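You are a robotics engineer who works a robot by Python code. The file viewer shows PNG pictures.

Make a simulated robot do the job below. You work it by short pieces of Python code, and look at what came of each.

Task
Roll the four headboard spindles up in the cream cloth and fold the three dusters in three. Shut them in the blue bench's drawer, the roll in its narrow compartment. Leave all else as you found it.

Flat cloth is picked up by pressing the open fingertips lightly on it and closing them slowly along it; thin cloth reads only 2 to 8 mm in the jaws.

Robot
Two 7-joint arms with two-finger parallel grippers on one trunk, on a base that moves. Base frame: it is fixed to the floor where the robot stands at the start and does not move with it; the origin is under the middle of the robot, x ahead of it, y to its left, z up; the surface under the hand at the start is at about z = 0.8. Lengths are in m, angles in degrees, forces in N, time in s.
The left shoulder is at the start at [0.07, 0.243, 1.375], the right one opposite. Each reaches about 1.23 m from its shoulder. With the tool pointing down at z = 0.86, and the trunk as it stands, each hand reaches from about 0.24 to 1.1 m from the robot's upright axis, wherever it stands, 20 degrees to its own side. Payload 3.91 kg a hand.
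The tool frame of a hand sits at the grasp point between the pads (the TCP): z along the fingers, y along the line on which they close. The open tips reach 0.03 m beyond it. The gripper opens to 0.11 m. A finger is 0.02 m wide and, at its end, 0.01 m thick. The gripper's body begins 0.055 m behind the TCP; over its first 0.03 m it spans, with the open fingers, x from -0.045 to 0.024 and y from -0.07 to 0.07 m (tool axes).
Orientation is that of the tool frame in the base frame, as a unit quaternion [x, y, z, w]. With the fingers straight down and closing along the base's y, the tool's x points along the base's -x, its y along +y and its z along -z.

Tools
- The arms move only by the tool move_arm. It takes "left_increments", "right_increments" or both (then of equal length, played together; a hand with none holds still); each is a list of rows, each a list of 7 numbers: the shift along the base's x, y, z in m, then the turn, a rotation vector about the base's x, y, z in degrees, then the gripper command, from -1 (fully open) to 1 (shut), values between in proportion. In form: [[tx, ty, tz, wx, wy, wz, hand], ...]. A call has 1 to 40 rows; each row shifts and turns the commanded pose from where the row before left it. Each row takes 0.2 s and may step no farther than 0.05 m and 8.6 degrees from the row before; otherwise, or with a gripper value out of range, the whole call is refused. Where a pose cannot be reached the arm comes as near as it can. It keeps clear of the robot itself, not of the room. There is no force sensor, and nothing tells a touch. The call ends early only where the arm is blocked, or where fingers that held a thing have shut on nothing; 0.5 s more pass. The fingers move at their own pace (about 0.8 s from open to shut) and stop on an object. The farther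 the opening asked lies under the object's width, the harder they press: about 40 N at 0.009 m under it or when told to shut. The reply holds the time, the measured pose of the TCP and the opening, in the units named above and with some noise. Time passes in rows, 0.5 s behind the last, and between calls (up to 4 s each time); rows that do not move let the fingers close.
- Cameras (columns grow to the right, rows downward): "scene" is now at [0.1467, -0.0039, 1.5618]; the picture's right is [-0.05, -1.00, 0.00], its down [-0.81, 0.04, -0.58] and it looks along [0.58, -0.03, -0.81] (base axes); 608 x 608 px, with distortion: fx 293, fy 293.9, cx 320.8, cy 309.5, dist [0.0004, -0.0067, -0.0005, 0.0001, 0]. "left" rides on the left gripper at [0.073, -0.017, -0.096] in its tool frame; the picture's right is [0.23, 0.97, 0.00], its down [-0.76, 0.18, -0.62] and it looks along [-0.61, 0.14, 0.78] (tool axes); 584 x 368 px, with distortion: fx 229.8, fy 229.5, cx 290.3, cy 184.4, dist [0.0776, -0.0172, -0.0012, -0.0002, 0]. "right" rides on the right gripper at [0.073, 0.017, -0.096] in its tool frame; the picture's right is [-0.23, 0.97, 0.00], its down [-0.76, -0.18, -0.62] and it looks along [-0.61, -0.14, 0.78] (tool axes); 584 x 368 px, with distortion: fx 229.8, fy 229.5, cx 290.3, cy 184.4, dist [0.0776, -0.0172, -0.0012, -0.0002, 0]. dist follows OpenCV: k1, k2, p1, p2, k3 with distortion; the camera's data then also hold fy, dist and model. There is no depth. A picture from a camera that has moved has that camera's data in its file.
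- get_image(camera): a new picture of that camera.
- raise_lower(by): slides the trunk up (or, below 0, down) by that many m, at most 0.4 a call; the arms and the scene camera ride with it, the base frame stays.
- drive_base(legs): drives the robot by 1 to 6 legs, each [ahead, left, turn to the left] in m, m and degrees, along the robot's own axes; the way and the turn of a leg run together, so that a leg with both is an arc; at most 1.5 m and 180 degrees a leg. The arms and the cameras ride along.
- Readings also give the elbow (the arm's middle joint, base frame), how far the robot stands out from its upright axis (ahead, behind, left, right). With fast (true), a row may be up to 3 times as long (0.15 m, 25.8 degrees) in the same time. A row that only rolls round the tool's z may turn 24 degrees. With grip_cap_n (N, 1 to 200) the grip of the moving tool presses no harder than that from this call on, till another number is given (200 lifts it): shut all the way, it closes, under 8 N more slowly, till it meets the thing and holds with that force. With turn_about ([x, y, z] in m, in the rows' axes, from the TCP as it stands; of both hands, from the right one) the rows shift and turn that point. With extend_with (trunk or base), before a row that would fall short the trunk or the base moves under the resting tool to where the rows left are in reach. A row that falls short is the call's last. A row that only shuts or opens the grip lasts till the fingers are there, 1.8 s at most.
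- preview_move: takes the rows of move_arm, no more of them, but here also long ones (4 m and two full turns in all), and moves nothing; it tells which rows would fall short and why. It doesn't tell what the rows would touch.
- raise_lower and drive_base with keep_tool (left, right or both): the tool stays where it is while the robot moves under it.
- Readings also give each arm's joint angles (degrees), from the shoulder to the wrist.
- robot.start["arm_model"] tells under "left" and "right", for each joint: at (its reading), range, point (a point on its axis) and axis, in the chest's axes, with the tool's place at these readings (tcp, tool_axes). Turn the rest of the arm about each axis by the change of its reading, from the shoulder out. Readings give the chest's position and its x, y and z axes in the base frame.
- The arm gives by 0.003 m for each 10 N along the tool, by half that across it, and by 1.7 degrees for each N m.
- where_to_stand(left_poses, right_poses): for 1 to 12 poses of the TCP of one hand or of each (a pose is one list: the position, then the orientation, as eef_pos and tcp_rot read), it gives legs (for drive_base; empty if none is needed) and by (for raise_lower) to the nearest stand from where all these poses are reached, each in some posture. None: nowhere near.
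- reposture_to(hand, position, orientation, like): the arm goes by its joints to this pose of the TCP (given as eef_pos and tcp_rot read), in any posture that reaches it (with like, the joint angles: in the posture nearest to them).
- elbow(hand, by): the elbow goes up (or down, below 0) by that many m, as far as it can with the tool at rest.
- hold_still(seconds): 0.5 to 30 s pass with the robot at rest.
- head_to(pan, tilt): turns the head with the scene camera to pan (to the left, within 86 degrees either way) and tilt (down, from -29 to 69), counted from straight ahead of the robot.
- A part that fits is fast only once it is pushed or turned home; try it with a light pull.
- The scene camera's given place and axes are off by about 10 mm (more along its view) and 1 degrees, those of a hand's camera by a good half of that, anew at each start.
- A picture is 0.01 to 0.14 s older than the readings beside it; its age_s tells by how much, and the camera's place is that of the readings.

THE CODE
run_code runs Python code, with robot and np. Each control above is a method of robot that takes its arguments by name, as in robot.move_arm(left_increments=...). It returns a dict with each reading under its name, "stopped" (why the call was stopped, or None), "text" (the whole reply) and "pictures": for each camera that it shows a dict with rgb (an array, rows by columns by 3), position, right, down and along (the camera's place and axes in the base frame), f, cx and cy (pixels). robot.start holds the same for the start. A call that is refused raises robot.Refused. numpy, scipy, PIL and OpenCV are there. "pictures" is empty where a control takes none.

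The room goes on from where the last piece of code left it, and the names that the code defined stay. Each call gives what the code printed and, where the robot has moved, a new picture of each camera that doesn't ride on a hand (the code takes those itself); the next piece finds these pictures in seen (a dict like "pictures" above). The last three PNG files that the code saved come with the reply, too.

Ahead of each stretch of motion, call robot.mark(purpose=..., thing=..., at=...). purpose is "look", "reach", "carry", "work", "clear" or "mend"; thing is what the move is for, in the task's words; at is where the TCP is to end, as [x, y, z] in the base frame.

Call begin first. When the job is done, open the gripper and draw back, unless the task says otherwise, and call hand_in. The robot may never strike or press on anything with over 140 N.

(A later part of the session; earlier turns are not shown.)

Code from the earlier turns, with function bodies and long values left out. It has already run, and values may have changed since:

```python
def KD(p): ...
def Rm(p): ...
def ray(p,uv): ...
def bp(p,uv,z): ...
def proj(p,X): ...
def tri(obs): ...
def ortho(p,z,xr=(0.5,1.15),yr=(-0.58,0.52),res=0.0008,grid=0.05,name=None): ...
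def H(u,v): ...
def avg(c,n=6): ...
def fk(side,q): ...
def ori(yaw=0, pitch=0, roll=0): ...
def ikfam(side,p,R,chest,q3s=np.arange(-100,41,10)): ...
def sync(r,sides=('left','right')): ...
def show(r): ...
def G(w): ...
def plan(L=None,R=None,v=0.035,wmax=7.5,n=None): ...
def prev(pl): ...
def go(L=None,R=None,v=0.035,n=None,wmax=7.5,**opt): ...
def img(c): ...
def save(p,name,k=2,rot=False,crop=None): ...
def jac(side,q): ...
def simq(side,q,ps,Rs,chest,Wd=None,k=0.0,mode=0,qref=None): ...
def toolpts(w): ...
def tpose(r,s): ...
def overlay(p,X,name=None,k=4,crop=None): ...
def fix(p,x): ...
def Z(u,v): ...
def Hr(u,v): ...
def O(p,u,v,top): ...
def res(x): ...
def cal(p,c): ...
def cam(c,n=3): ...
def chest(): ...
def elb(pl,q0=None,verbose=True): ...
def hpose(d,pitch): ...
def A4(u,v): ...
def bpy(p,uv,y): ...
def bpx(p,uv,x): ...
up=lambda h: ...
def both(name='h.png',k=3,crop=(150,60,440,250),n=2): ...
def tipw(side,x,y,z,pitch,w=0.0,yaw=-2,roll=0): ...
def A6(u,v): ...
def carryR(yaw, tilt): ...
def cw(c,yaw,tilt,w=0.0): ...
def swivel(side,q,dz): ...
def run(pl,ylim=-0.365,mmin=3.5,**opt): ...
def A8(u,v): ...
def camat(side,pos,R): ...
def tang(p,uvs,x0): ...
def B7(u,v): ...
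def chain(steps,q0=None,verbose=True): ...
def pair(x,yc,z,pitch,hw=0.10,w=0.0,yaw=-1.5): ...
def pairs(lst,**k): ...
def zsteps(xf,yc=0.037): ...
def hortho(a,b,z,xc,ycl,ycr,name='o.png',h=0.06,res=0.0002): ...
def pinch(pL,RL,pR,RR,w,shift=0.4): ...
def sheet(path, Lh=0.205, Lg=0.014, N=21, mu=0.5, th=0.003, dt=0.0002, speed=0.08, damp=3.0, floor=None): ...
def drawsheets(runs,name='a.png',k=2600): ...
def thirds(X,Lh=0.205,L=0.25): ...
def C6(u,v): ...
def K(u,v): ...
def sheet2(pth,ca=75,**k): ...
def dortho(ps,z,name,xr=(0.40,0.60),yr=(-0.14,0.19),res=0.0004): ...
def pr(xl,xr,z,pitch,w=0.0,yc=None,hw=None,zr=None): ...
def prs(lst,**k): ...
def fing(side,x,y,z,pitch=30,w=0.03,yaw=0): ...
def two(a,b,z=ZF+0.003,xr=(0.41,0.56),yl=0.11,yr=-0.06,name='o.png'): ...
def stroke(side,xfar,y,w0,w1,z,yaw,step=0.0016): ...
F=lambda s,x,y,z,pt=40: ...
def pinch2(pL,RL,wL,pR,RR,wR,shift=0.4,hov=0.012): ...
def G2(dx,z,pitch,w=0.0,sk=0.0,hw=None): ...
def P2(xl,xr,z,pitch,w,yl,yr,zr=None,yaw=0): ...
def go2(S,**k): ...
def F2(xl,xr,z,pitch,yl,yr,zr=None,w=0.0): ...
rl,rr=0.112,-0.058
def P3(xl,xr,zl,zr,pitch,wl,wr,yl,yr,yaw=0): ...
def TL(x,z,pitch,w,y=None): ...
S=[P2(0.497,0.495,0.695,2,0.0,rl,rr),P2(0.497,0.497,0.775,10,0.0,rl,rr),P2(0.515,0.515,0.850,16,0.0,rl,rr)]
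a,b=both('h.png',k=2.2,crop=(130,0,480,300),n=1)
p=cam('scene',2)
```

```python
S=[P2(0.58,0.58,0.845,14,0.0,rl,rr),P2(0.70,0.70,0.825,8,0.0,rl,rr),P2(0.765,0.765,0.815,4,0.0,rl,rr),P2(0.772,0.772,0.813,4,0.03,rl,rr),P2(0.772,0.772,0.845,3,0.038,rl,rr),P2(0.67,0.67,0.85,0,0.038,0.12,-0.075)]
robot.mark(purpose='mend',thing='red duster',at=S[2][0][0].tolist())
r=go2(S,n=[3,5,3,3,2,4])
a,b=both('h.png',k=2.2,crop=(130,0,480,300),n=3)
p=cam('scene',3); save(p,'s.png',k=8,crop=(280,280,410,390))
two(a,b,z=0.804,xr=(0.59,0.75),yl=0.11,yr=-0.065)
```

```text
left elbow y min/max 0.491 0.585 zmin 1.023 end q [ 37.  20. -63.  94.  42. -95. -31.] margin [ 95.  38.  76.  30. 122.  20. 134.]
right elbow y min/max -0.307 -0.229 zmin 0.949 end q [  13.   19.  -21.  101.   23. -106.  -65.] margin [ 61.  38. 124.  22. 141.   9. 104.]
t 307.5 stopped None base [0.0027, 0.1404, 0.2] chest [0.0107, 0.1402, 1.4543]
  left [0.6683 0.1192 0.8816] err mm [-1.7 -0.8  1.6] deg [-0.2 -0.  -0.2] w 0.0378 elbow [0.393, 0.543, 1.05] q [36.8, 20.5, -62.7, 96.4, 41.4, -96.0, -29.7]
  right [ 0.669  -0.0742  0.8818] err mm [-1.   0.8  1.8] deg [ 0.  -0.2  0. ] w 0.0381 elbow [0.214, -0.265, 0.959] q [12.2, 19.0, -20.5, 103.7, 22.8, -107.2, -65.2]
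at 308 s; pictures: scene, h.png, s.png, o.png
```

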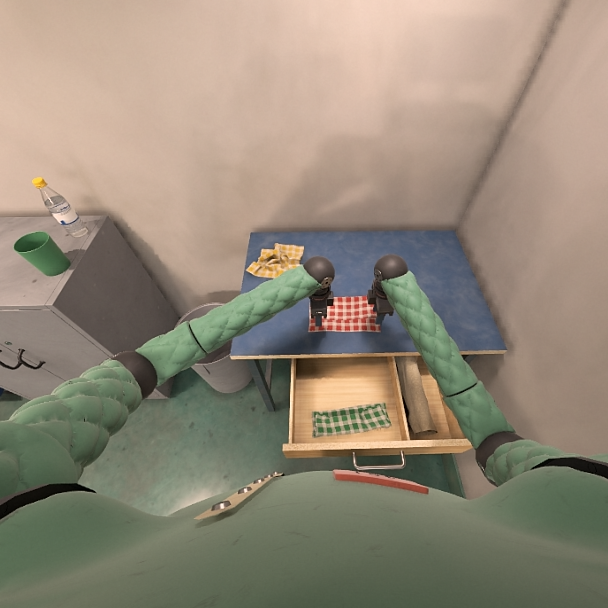

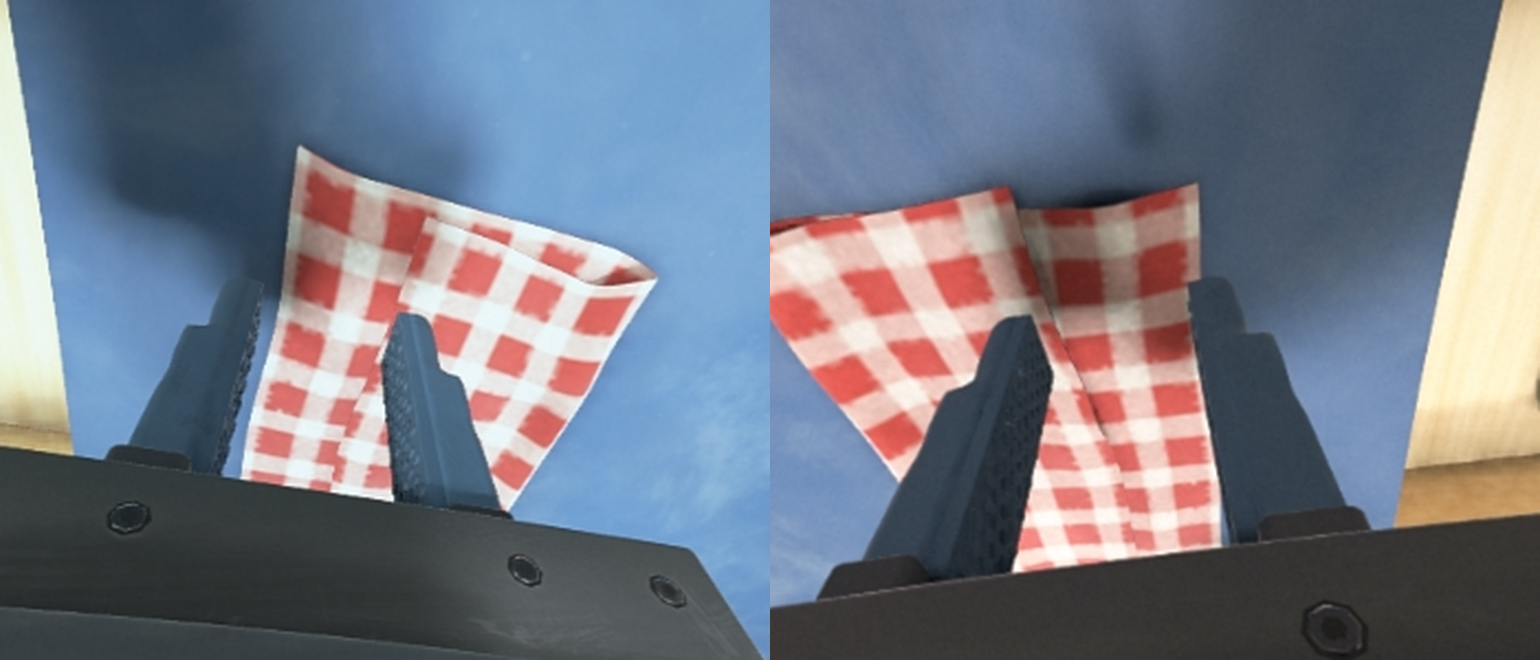

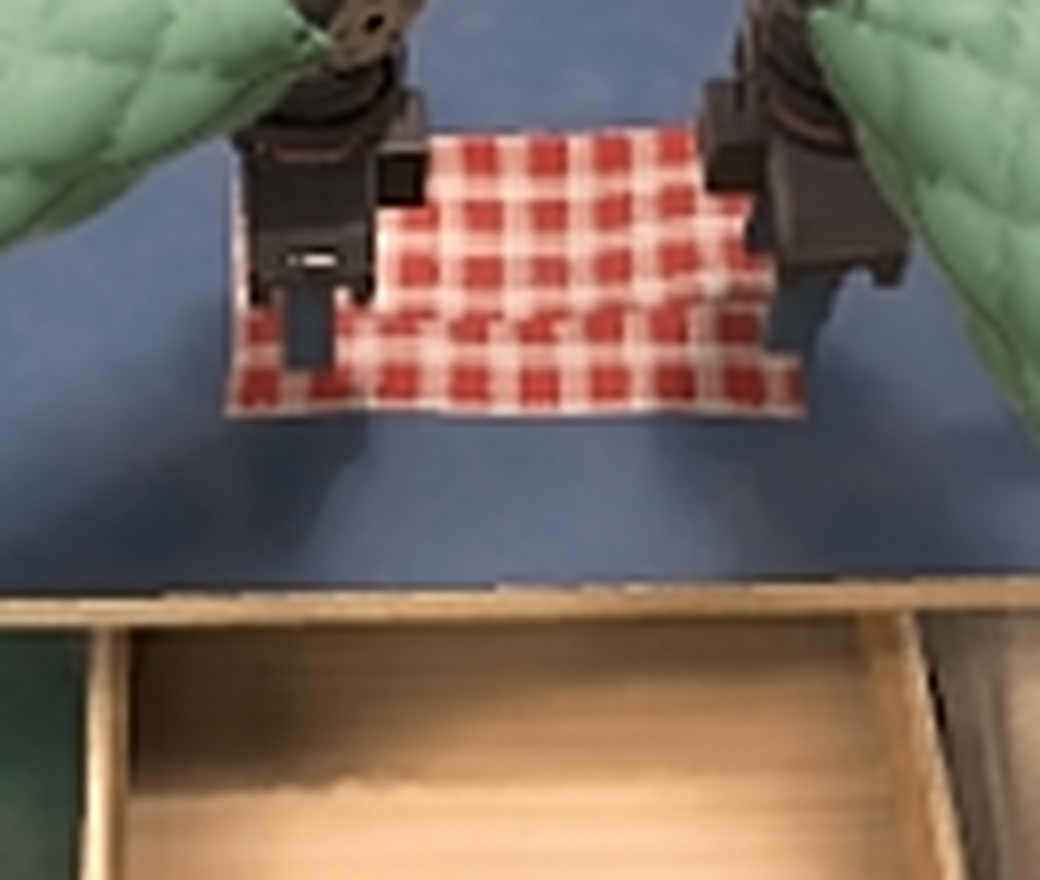

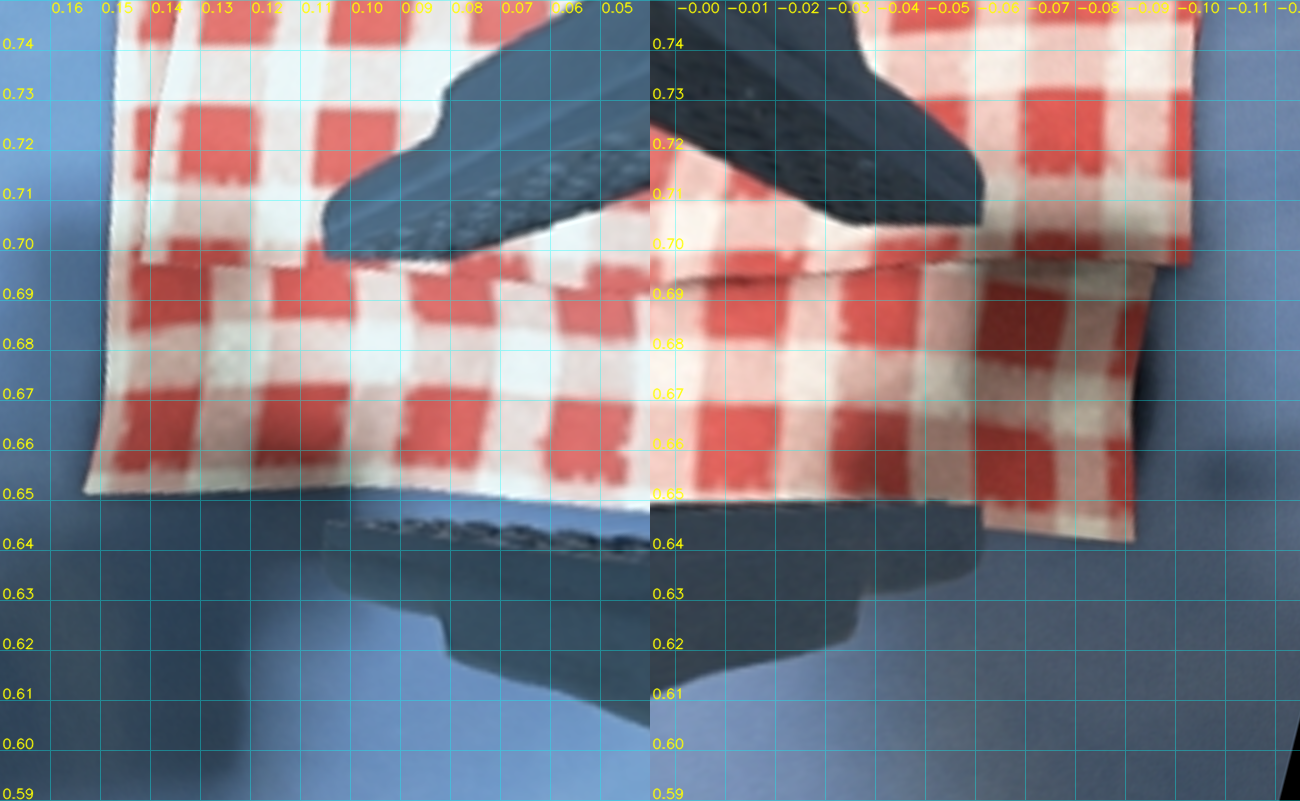

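```python
rl,rr=0.128,-0.070
wl,wr=0.033,0.036; xl,xr=0.6785,0.675; zl,zr_=0.8000,0.7996
S=[P3(xl,xr,0.815,0.818,1.1,wl,wr,rl,rr),P3(xl,xr,zl,zr_,1.1,wl,wr,rl,rr),P3(xl,xr,zl,zr_,1.1,wl,wr,rl,rr),
   P3(xl+0.46*wl,xr+0.46*wr,zl,zr_,1.1,0.004,0.004,rl,rr),P3(xl+0.48*wl,xr+0.48*wr,zl,zr_,1.1,0.0,0.0,rl,rr)]
robot.mark(purpose='reach',thing='red duster',at=S[-1][0][0].tolist())
r=go2(S,n=[2,2,1,6,1],grip_cap_n=30)
a,b=both('h.png',k=3,crop=(170,40,440,250),n=3)
```

```text
left elbow y min/max 0.530 0.539 zmin 1.044 end q [ 36.  19. -64.  88.  40. -89. -34.] margin [101.  42.  83.  52. 123.  22. 138.]
right elbow y min/max -0.260 -0.252 zmin 0.956 end q [  13.   18.  -22.   95.   21. -100.  -67.] margin [ 78.  41. 125.  44. 142.  11. 105.]
t 310.7 stopped None base [0.0028, 0.1404, 0.2] chest [0.0107, 0.1404, 1.4548]
  left [0.693  0.1273 0.8328] err mm [-0.8 -0.7  2.8] deg [ 0.   0.1 -0.3] w 0.0019 elbow [0.392, 0.535, 1.047] q [36.4, 19.7, -63.6, 89.9, 39.6, -90.3, -33.0]
  right [ 0.6909 -0.0695  0.8327] err mm [-0.8  0.5  3.1] deg [ 0.2 -0.2 -0.2] w 0.0024 elbow [0.22, -0.254, 0.957] q [12.8, 17.9, -21.8, 97.2, 21.0, -100.6, -66.5]
at 311 s; pictures: scene, h.png
```

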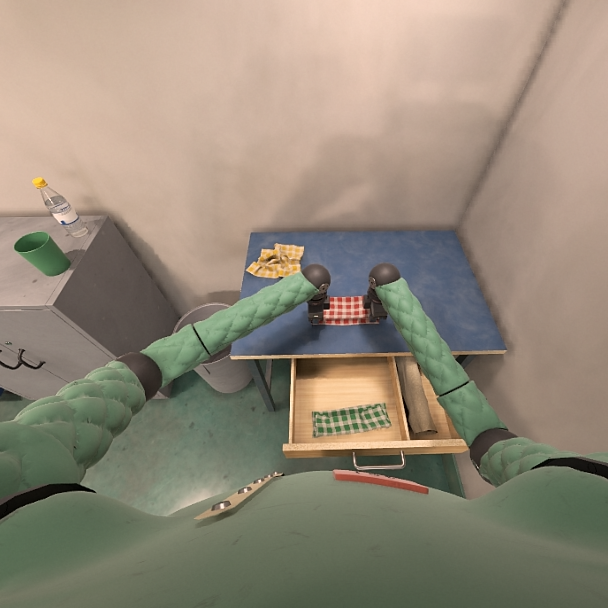

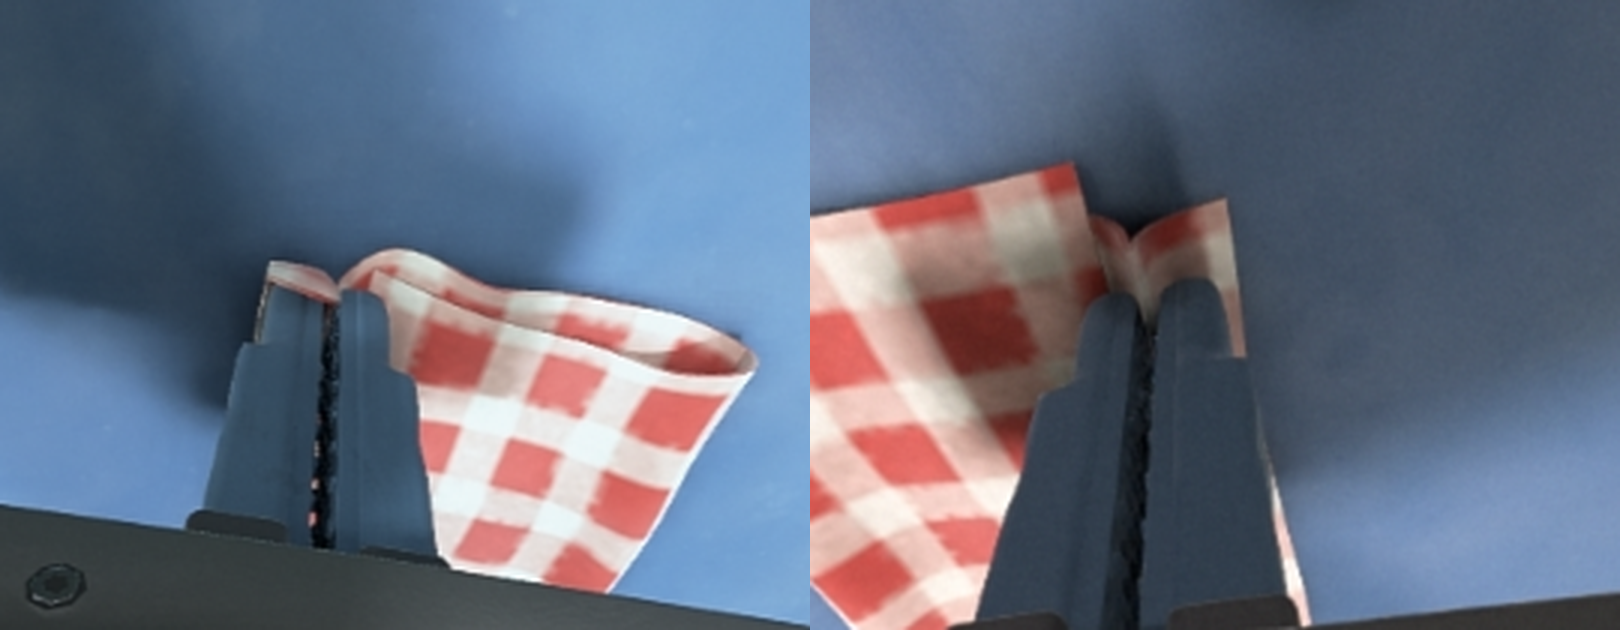

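```python
yl,yr=0.130,-0.068
S=[P2(0.687,0.686,0.835,3,0.0,rl,rr),P2(0.66,0.66,0.93,17,0.0,yl,yr),P2(0.595,0.597,0.998,28,0.0,yl,yr),P2(0.528,0.534,0.99,28,0.0,yl,yr),P2(0.520,0.528,0.895,22,0.0,yl,yr)]
robot.mark(purpose='carry',thing='red duster',at=S[-1][0][0].tolist())
r=go2(S,v=0.025)
a,b=both('h.png',k=2.2,crop=(130,0,480,300),n=1)
```

```text
left elbow y min/max 0.536 0.612 zmin 1.034 end q [ 29.  29. -72. 122.  16. -96. -14.] margin [ 95.  43.  75.  15. 124.  11. 139.]
right elbow y min/max -0.326 -0.255 zmin 0.959 end q [ -8.  25. -21. 128.  10. -91. -59.] margin [ 58.  41. 125.   7. 143.  13. 105.]
t 315.3 stopped None base [0.0027, 0.1404, 0.2] chest [0.0078, 0.1403, 1.4545]
  left [0.509  0.1293 0.9234] err mm [ 0.2 -0.7  0.6] deg [ 0.  -0.2 -0. ] w 0.0019 elbow [0.322, 0.614, 1.034] q [29.8, 28.8, -73.1, 122.6, 15.2, -96.5, -13.5]
  right [ 0.5171 -0.0673  0.9246] err mm [0.3 0.7 1.8] deg [-0.  -0.1 -0.2] w 0.0024 elbow [0.034, -0.322, 0.962] q [-8.3, 25.5, -20.8, 129.6, 9.3, -91.6, -58.4]
at 316 s; pictures: scene, h.png
```

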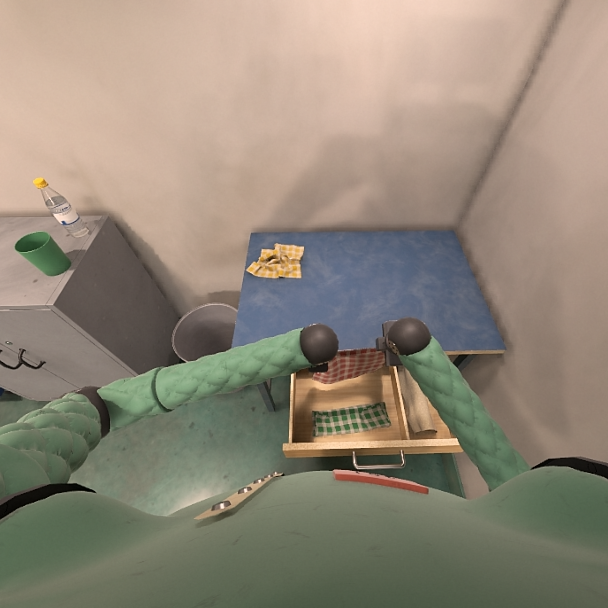

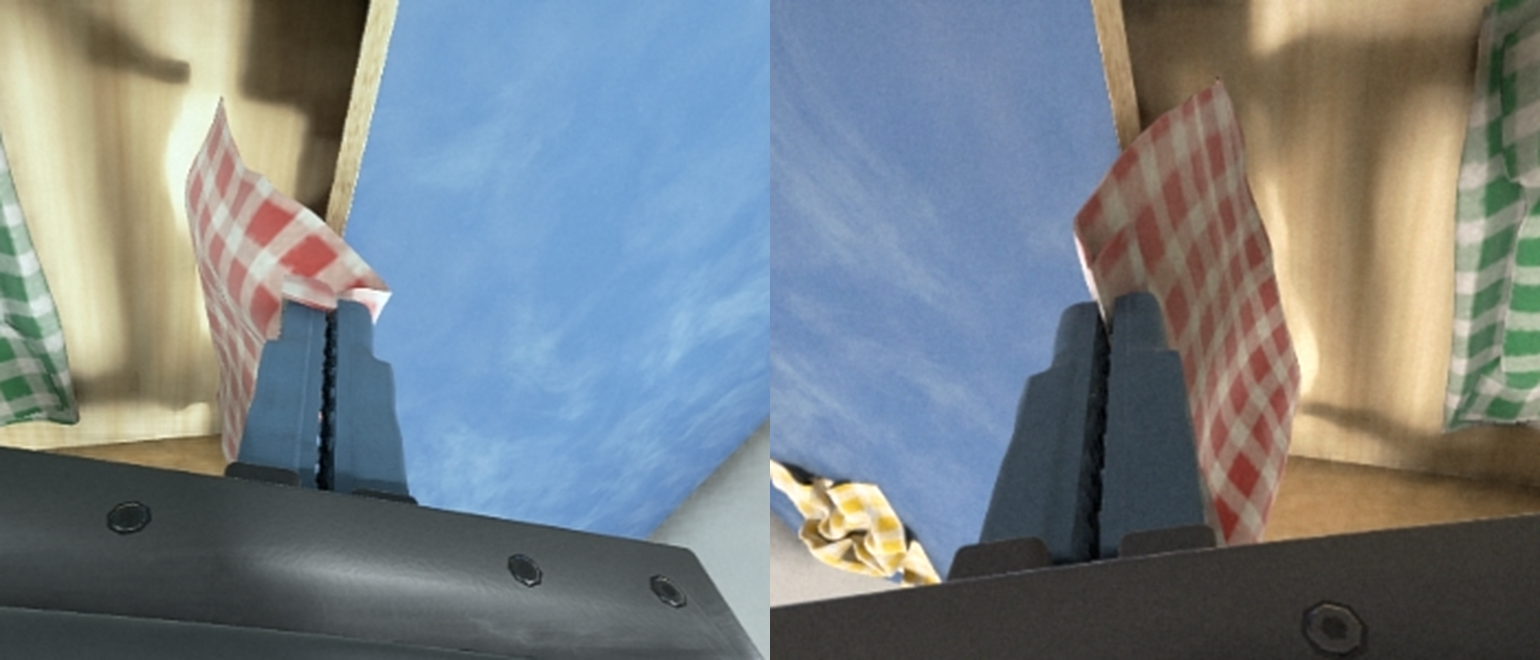

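```python
a,b=cam('left',3),cam('right',3); p=cam('scene',4)
save(a,'a.png',k=6,crop=(180,10,330,220)); save(b,'b.png',k=6,crop=(260,0,410,250)); save(p,'s.png',k=10,crop=(295,345,400,440))
```

```text
at 317 s; pictures: a.png, b.png, s.png
```

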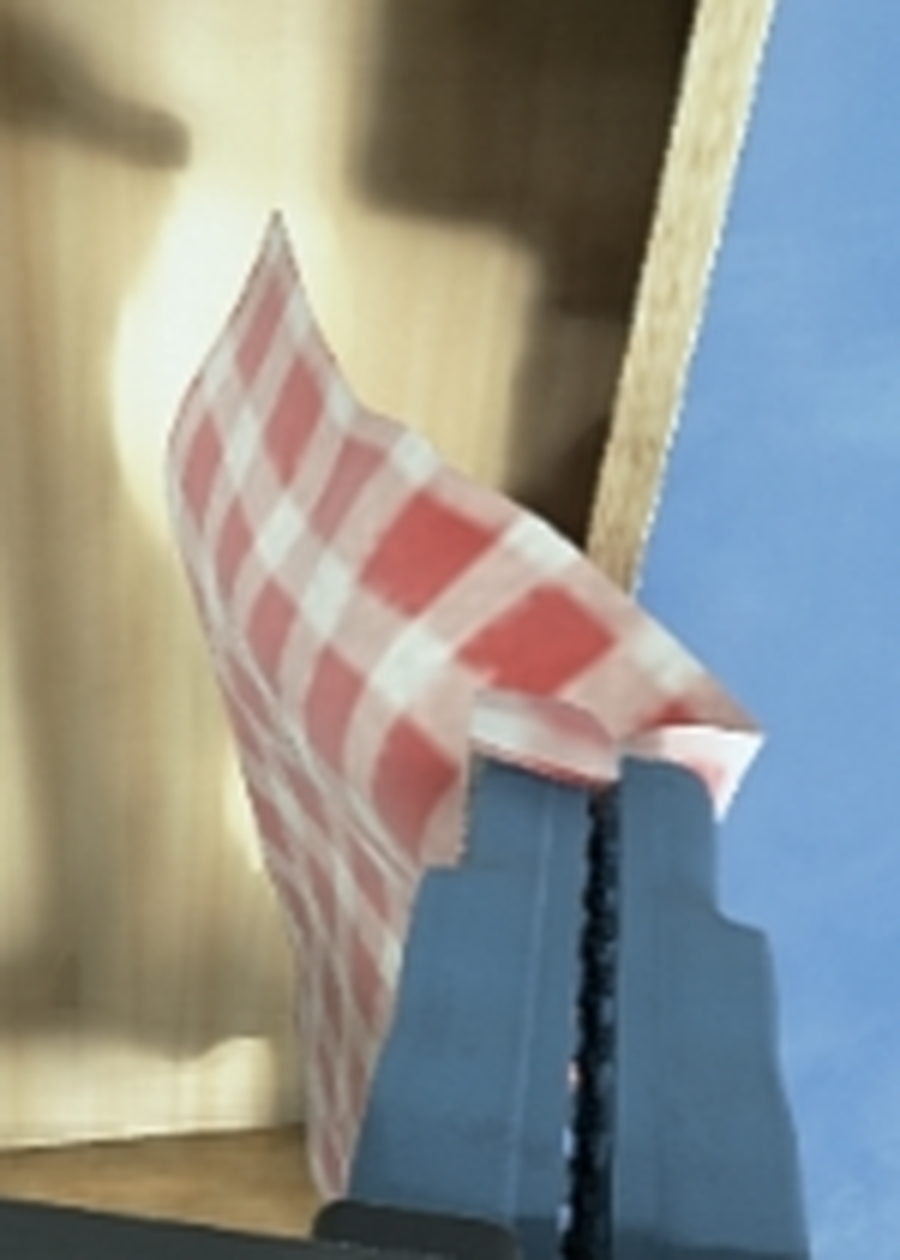

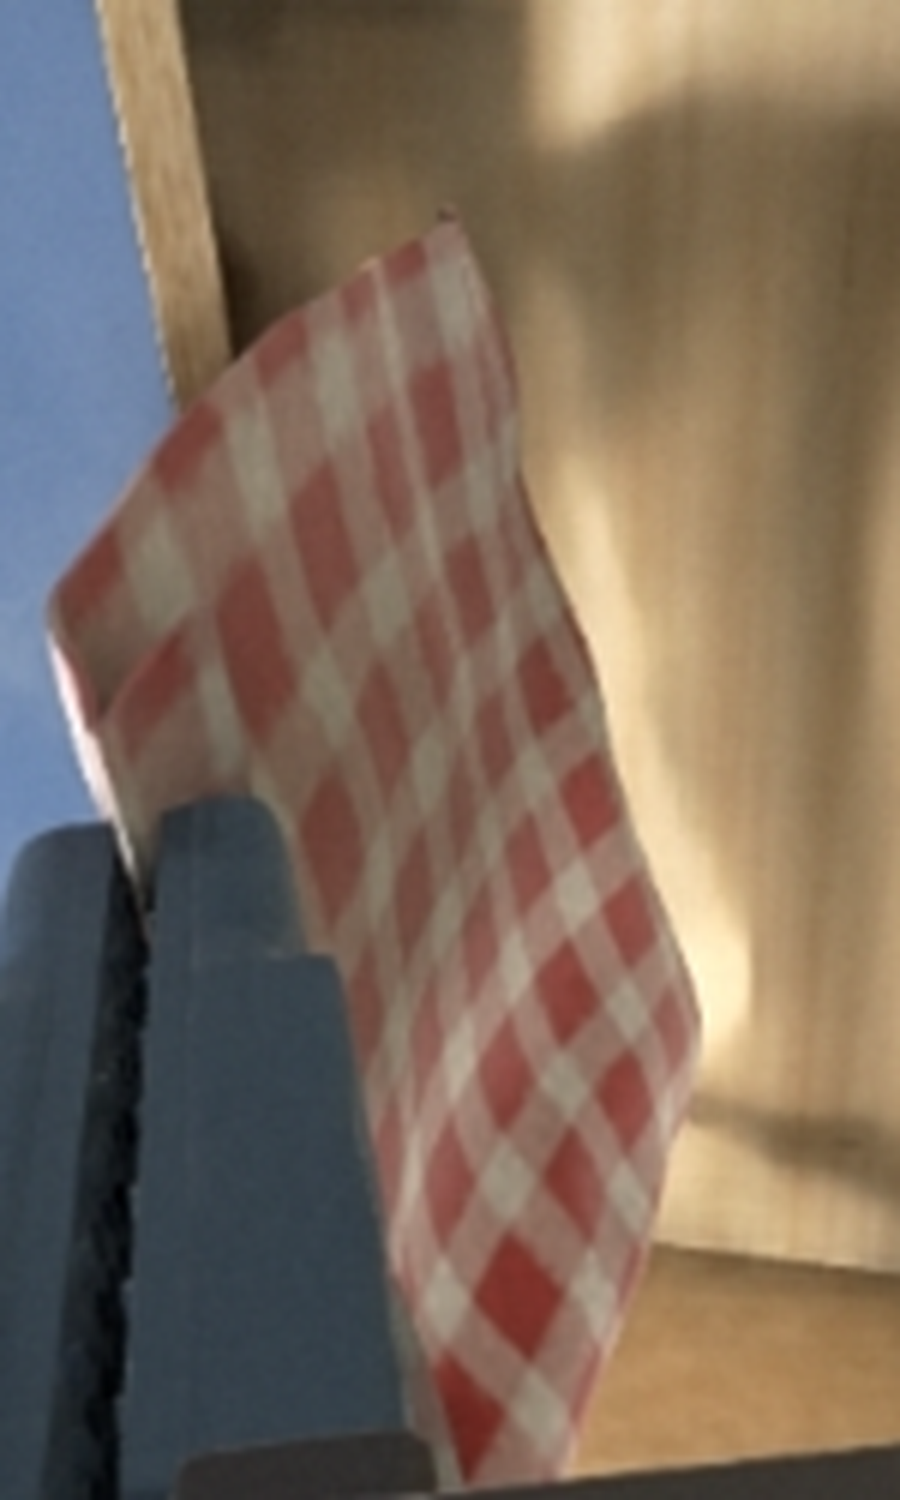

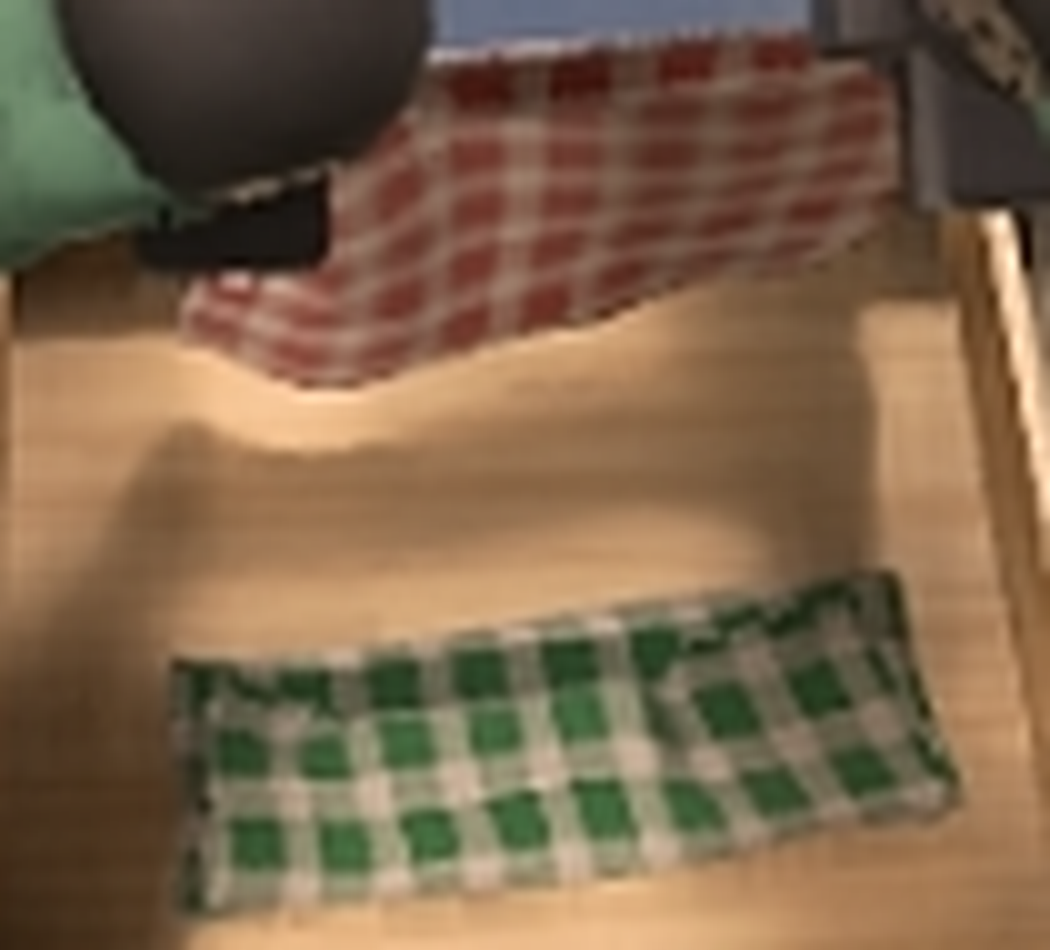

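```python
def A_(u,v): return (180+u/6-0.5,10+v/6-0.5)
def B_(u,v): return (260+u/6-0.5,v/6-0.5)
def S_(u,v): return (295+u/10-0.5,345+v/10-0.5)
print('L corner',tri([(a,A_(277,212)),(p,S_(180,328))]))
print('bulge',tri([(a,A_(168,460)),(b,B_(703,1020)),(p,S_(325,388))]))
print('R corner',tri([(b,B_(455,210)),(p,S_(870,232))]))
for z in(0.70,0.71,0.72): print(z,bp(a,A_(277,212),z).round(3),bp(a,A_(168,460),z).round(3),bp(p,S_(560,330),z).round(3),bp(b,B_(520,450),z).round(3),bp(b,B_(455,210),z).round(3))
```

```text
L corner (array([0.52192391, 0.14439593, 0.71857914]), [0.003118879310616745, 0.003118879310616745])
bulge (array([0.506399  , 0.09350737, 0.6965115 ]), [0.0024087469594845125, 0.0013158038908779907, 0.0032854471097598513])
R corner (array([ 0.54368185, -0.09294484,  0.7268829 ]), [0.0012217176937435945, 0.001221717693743467])
0.7 [[0.523 0.143 0.7  ]] [[0.504 0.095 0.7  ]] [[0.526 0.013 0.7  ]] [[ 0.541 -0.048  0.7  ]] [[ 0.55 -0.09  0.7 ]]
0.71 [[0.521 0.145 0.71 ]] [[0.502 0.099 0.71 ]] [[0.522 0.014 0.71 ]] [[ 0.538 -0.051  0.71 ]] [[ 0.547 -0.091  0.71 ]]
0.72 [[0.52  0.147 0.72 ]] [[0.501 0.102 0.72 ]] [[0.517 0.015 0.72 ]] [[ 0.536 -0.054  0.72 ]] [[ 0.544 -0.092  0.72 ]]
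at 317 s; pictures: none, as the robot has not moved
```

```python
S=[P2(0.531,0.535,0.868,22,0.0,yl,yr),P2(0.519,0.523,0.853,21,0.0,yl,yr),P2(0.484,0.490,0.840,19,0.0,yl,yr),P2(0.454,0.462,0.814,17,0.0,yl,yr),P2(0.428,0.438,0.785,15,0.0,yl,yr)]
robot.mark(purpose='work',thing='red duster',at=S[-1][0][0].tolist())
r=go2(S,v=0.016)
a,b=both('h.png',k=2.2,crop=(130,0,480,300),n=3)
p=cam('scene',3); save(p,'s.png',k=9,crop=(295,355,405,445))
two(a,b,z=0.672,xr=(0.40,0.56),yl=0.11,yr=-0.055)
```

```text
left elbow y min/max 0.612 0.618 zmin 1.008 end q [ 22.  30. -77. 117.  13. -90. -11.] margin [ 88.  52.  70.  25. 148.  21. 158.]
right elbow y min/max -0.328 -0.319 zmin 0.960 end q [-18.  26. -23. 124.   8. -84. -58.] margin [ 48.  48. 124.  18. 154.  25. 113.]
t 319.9 stopped None base [0.0028, 0.1404, 0.2] chest [0.0054, 0.1402, 1.4553]
  left [0.4208 0.1294 0.814 ] err mm [ 0.6 -0.6  0. ] deg [-0.1  0.1  0.1] w 0.0019 elbow [0.257, 0.618, 1.005] q [21.6, 29.4, -77.3, 117.8, 12.8, -90.2, -11.2]
  right [ 0.43   -0.0676  0.816 ] err mm [-0.2  0.4  2. ] deg [-0.2 -0.2 -0.1] w 0.0024 elbow [-0.048, -0.331, 0.98] q [-18.0, 26.6, -22.9, 124.8, 7.3, -83.8, -56.8]
at 320 s; pictures: scene, h.png, s.png, o.png
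```

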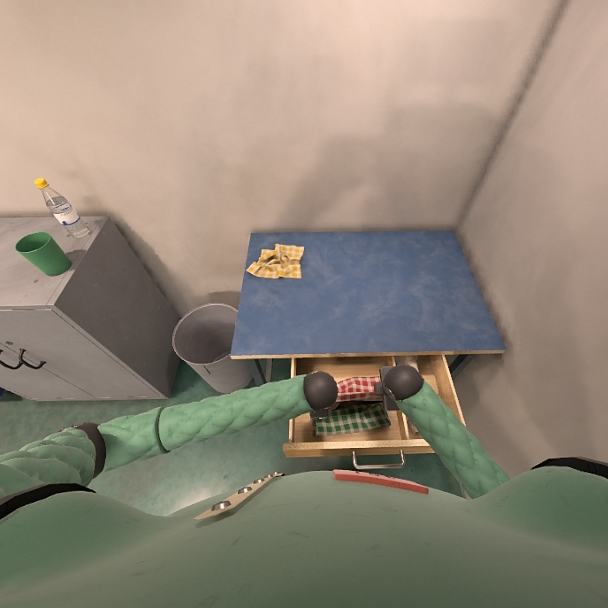

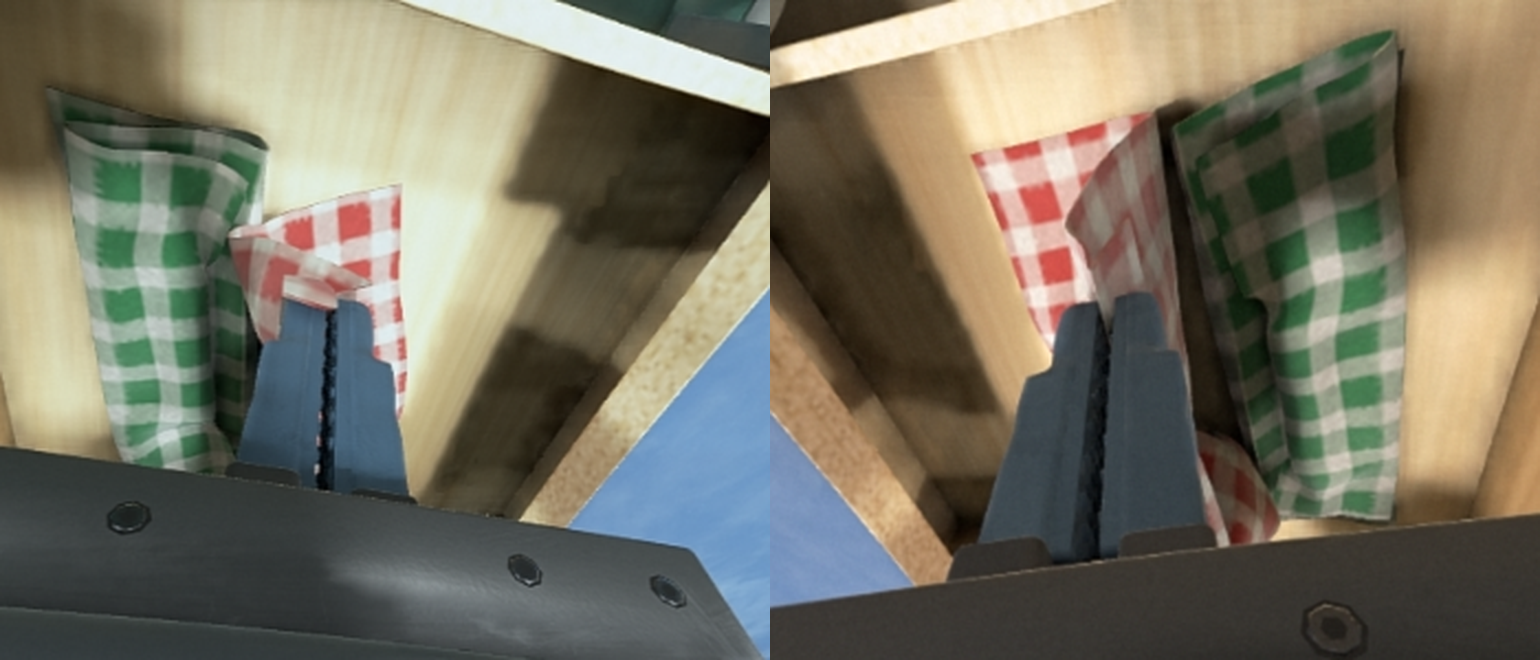

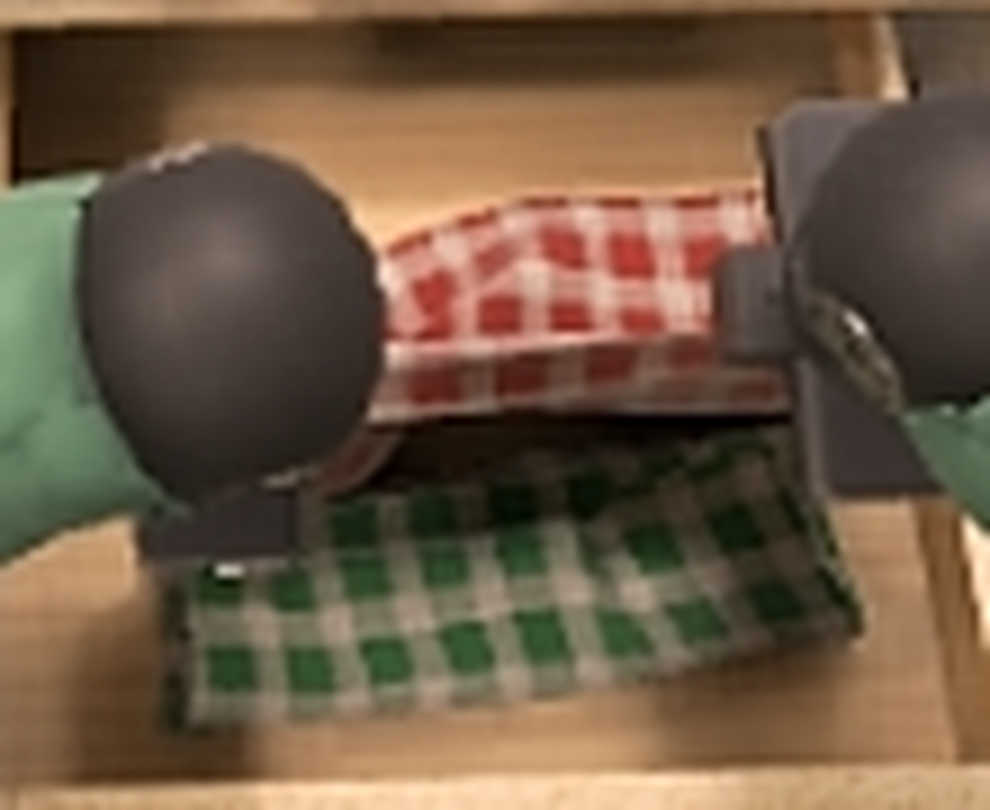

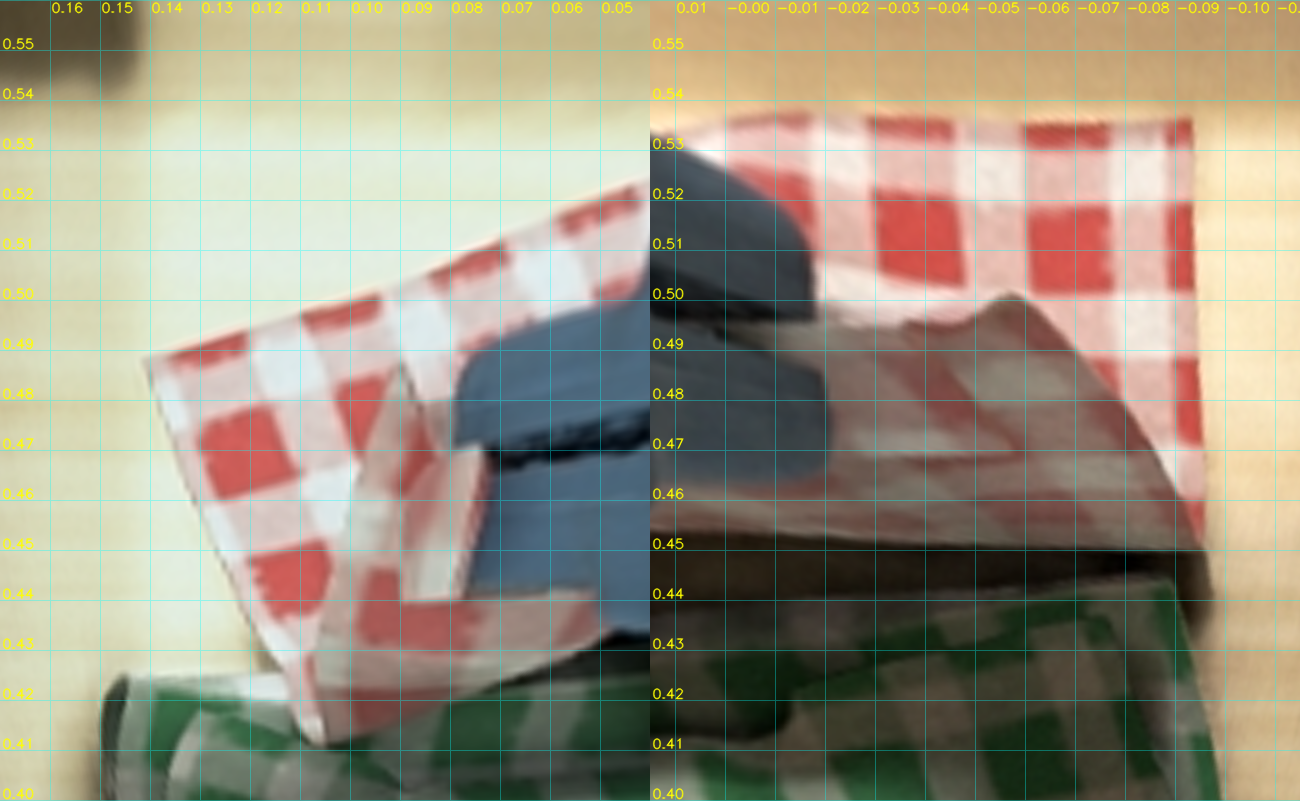

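```python
S=[P2(0.470,0.472,0.835,18,0.0,yl,yr),P2(0.530,0.525,0.872,22,0.0,yl+0.002,yr+0.002,zr=0.866),P2(0.556,0.548,0.870,22,0.0,yl+0.002,yr+0.002,zr=0.863),P2(0.556,0.548,0.866,22,0.0,yl+0.002,yr+0.002,zr=0.859),
   P2(0.540,0.532,0.848,21,0.0,yl+0.002,yr+0.002,zr=0.841),P2(0.490,0.486,0.838,19,0.0,yl+0.002,yr+0.002,zr=0.831)]
robot.mark(purpose='work',thing='red duster',at=S[-1][0][0].tolist())
r=go2(S,n=[3,4,3,2,2,5])
a,b=both('h.png',k=2.2,crop=(130,0,480,300),n=3)
p=cam('scene',3); save(p,'s.png',k=9,crop=(295,345,405,435))
dortho([a,b,p],0.672,'d.png',xr=(0.46,0.58),yr=(-0.12,0.18),res=0.0003)
```

```text
left elbow y min/max 0.609 0.617 zmin 1.012 end q [ 26.  29. -74. 118.  15. -92. -14.] margin [ 89.  51.  71.  25. 147.  22. 156.]
right elbow y min/max -0.330 -0.315 zmin 0.958 end q [-13.  26. -22. 125.   8. -86. -58.] margin [ 50.  48. 124.  17. 154.  27. 113.]
t 324.5 stopped None base [0.0028, 0.1404, 0.2] chest [0.0068, 0.1403, 1.4546]
  left [0.4811 0.1311 0.8669] err mm [ 0.9 -0.9  0.5] deg [0.1 0.  0.1] w 0.0019 elbow [0.295, 0.617, 1.021] q [26.4, 29.2, -74.8, 119.4, 14.2, -92.7, -13.0]
  right [ 0.4766 -0.0651  0.8608] err mm [0.4 0.9 1.4] deg [ 0.  -0.  -0.1] w 0.0024 elbow [-0.012, -0.324, 0.968] q [-13.6, 25.7, -22.0, 126.6, 7.7, -86.4, -57.8]
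at 325 s; pictures: scene, h.png, s.png, d.png
```

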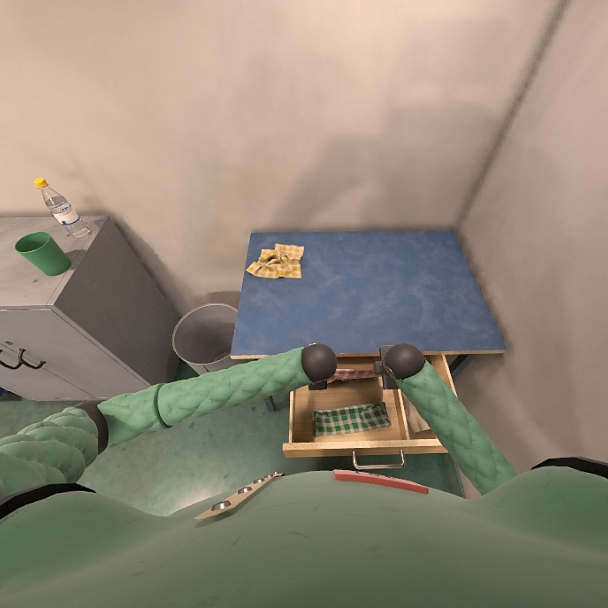

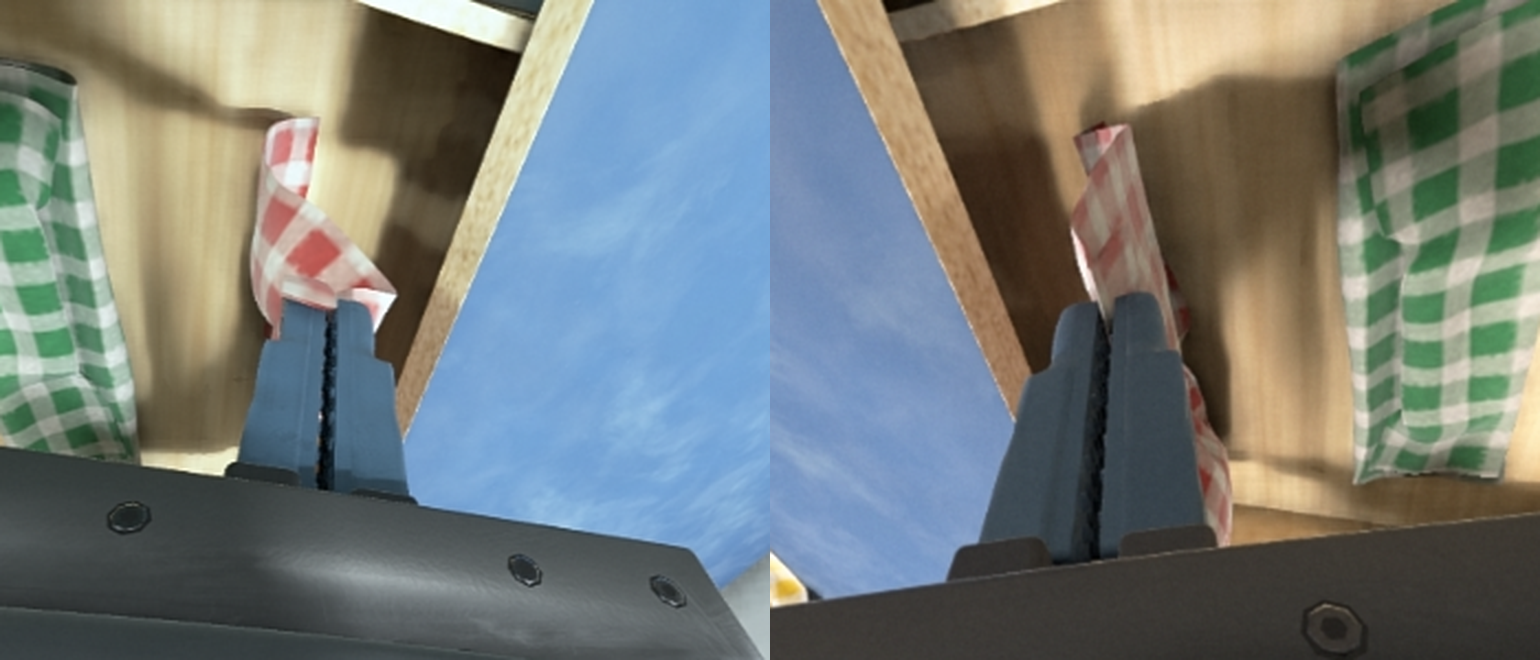

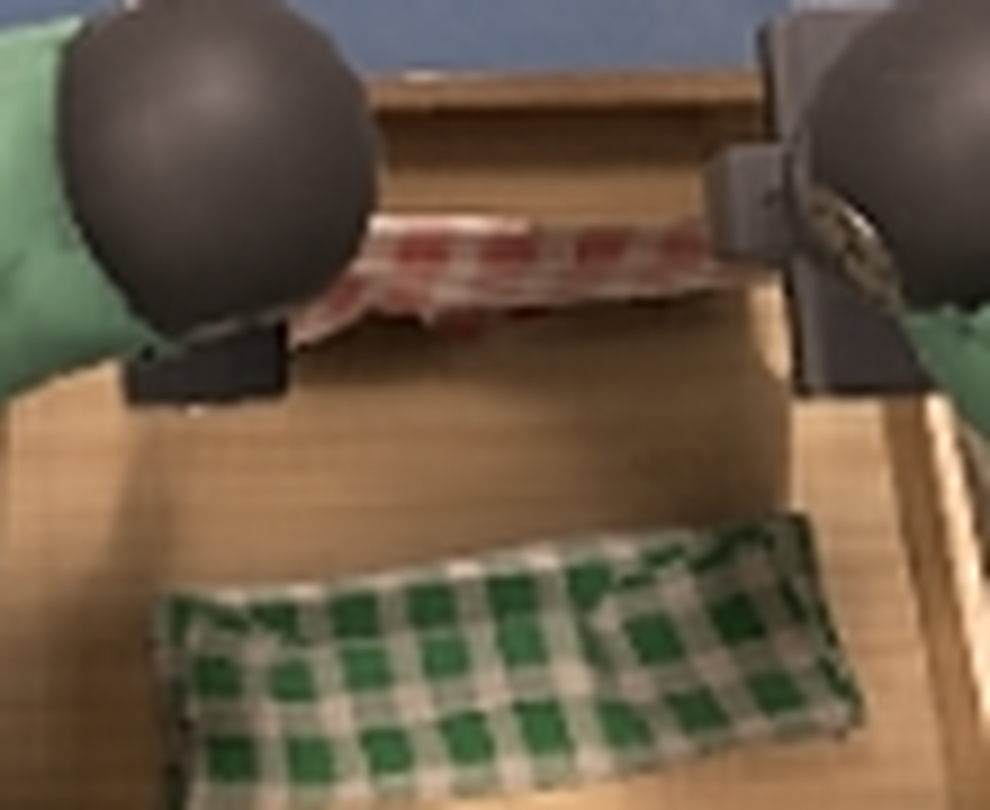

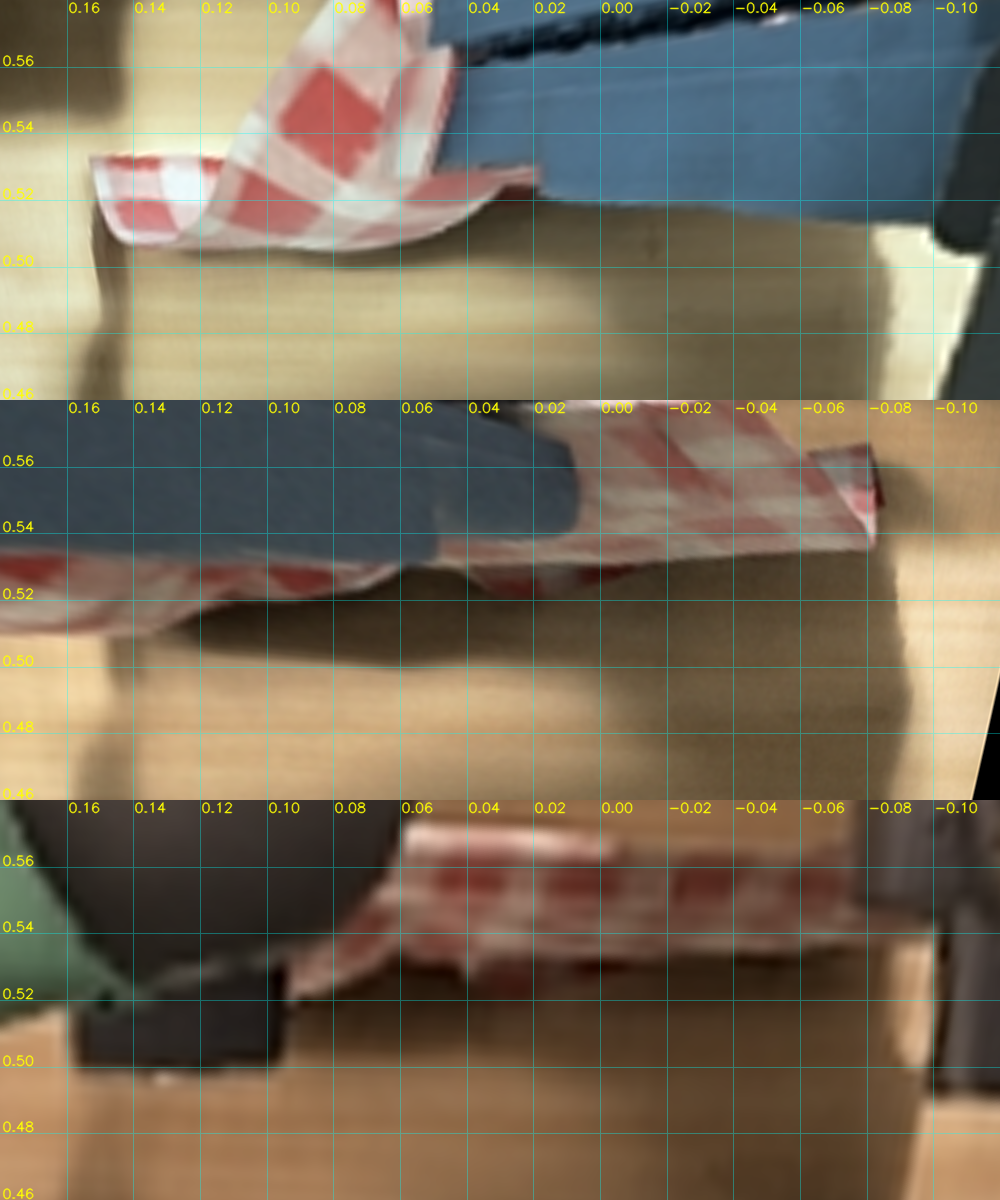

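```python
y1,y2=yl+0.001,yr+0.001
S=[P2(0.505,0.500,0.880,22,0.0,y1,y2,zr=0.877),P2(0.545,0.538,0.892,22,0.0,y1,y2,zr=0.888),P2(0.552,0.545,0.886,22,0.0,y1,y2,zr=0.882),P2(0.548,0.541,0.870,22,0.0,y1,y2,zr=0.866),
   P2(0.526,0.519,0.852,21,0.0,y1,y2,zr=0.848),P2(0.482,0.478,0.838,19,0.0,y1,y2,zr=0.834)]
robot.mark(purpose='work',thing='red duster',at=S[-1][0][0].tolist())
r=go2(S,n=[3,3,3,2,2,4])
a,b=both('h.png',k=2.2,crop=(130,0,480,300),n=3)
p=cam('scene',3); save(p,'s.png',k=9,crop=(295,345,405,435))
dortho([a,b,p],0.672,'d.png',xr=(0.46,0.58),yr=(-0.12,0.18),res=0.0003)
```

```text
left elbow y min/max 0.609 0.616 zmin 1.022 end q [ 26.  29. -75. 119.  15. -92. -13.] margin [ 92.  51.  72.  23. 146.  20. 156.]
right elbow y min/max -0.326 -0.315 zmin 0.958 end q [-14.  26. -22. 126.   8. -86. -58.] margin [ 52.  48. 125.  15. 154.  24. 113.]
t 328.9 stopped None base [0.0028, 0.1404, 0.2] chest [0.006, 0.1402, 1.4546]
  left [0.4722 0.1306 0.8669] err mm [-0.  -0.4  0.5] deg [-0.1  0.   0.1] w 0.0019 elbow [0.289, 0.617, 1.018] q [25.5, 29.2, -74.7, 120.1, 13.6, -93.1, -12.9]
  right [ 0.4684 -0.0662  0.8644] err mm [0.2 0.8 2. ] deg [ 0.  -0.  -0.1] w 0.0024 elbow [-0.017, -0.328, 0.971] q [-14.3, 26.3, -22.0, 127.6, 7.6, -86.5, -57.4]
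at 330 s; pictures: scene, h.png, s.png, d.png
```

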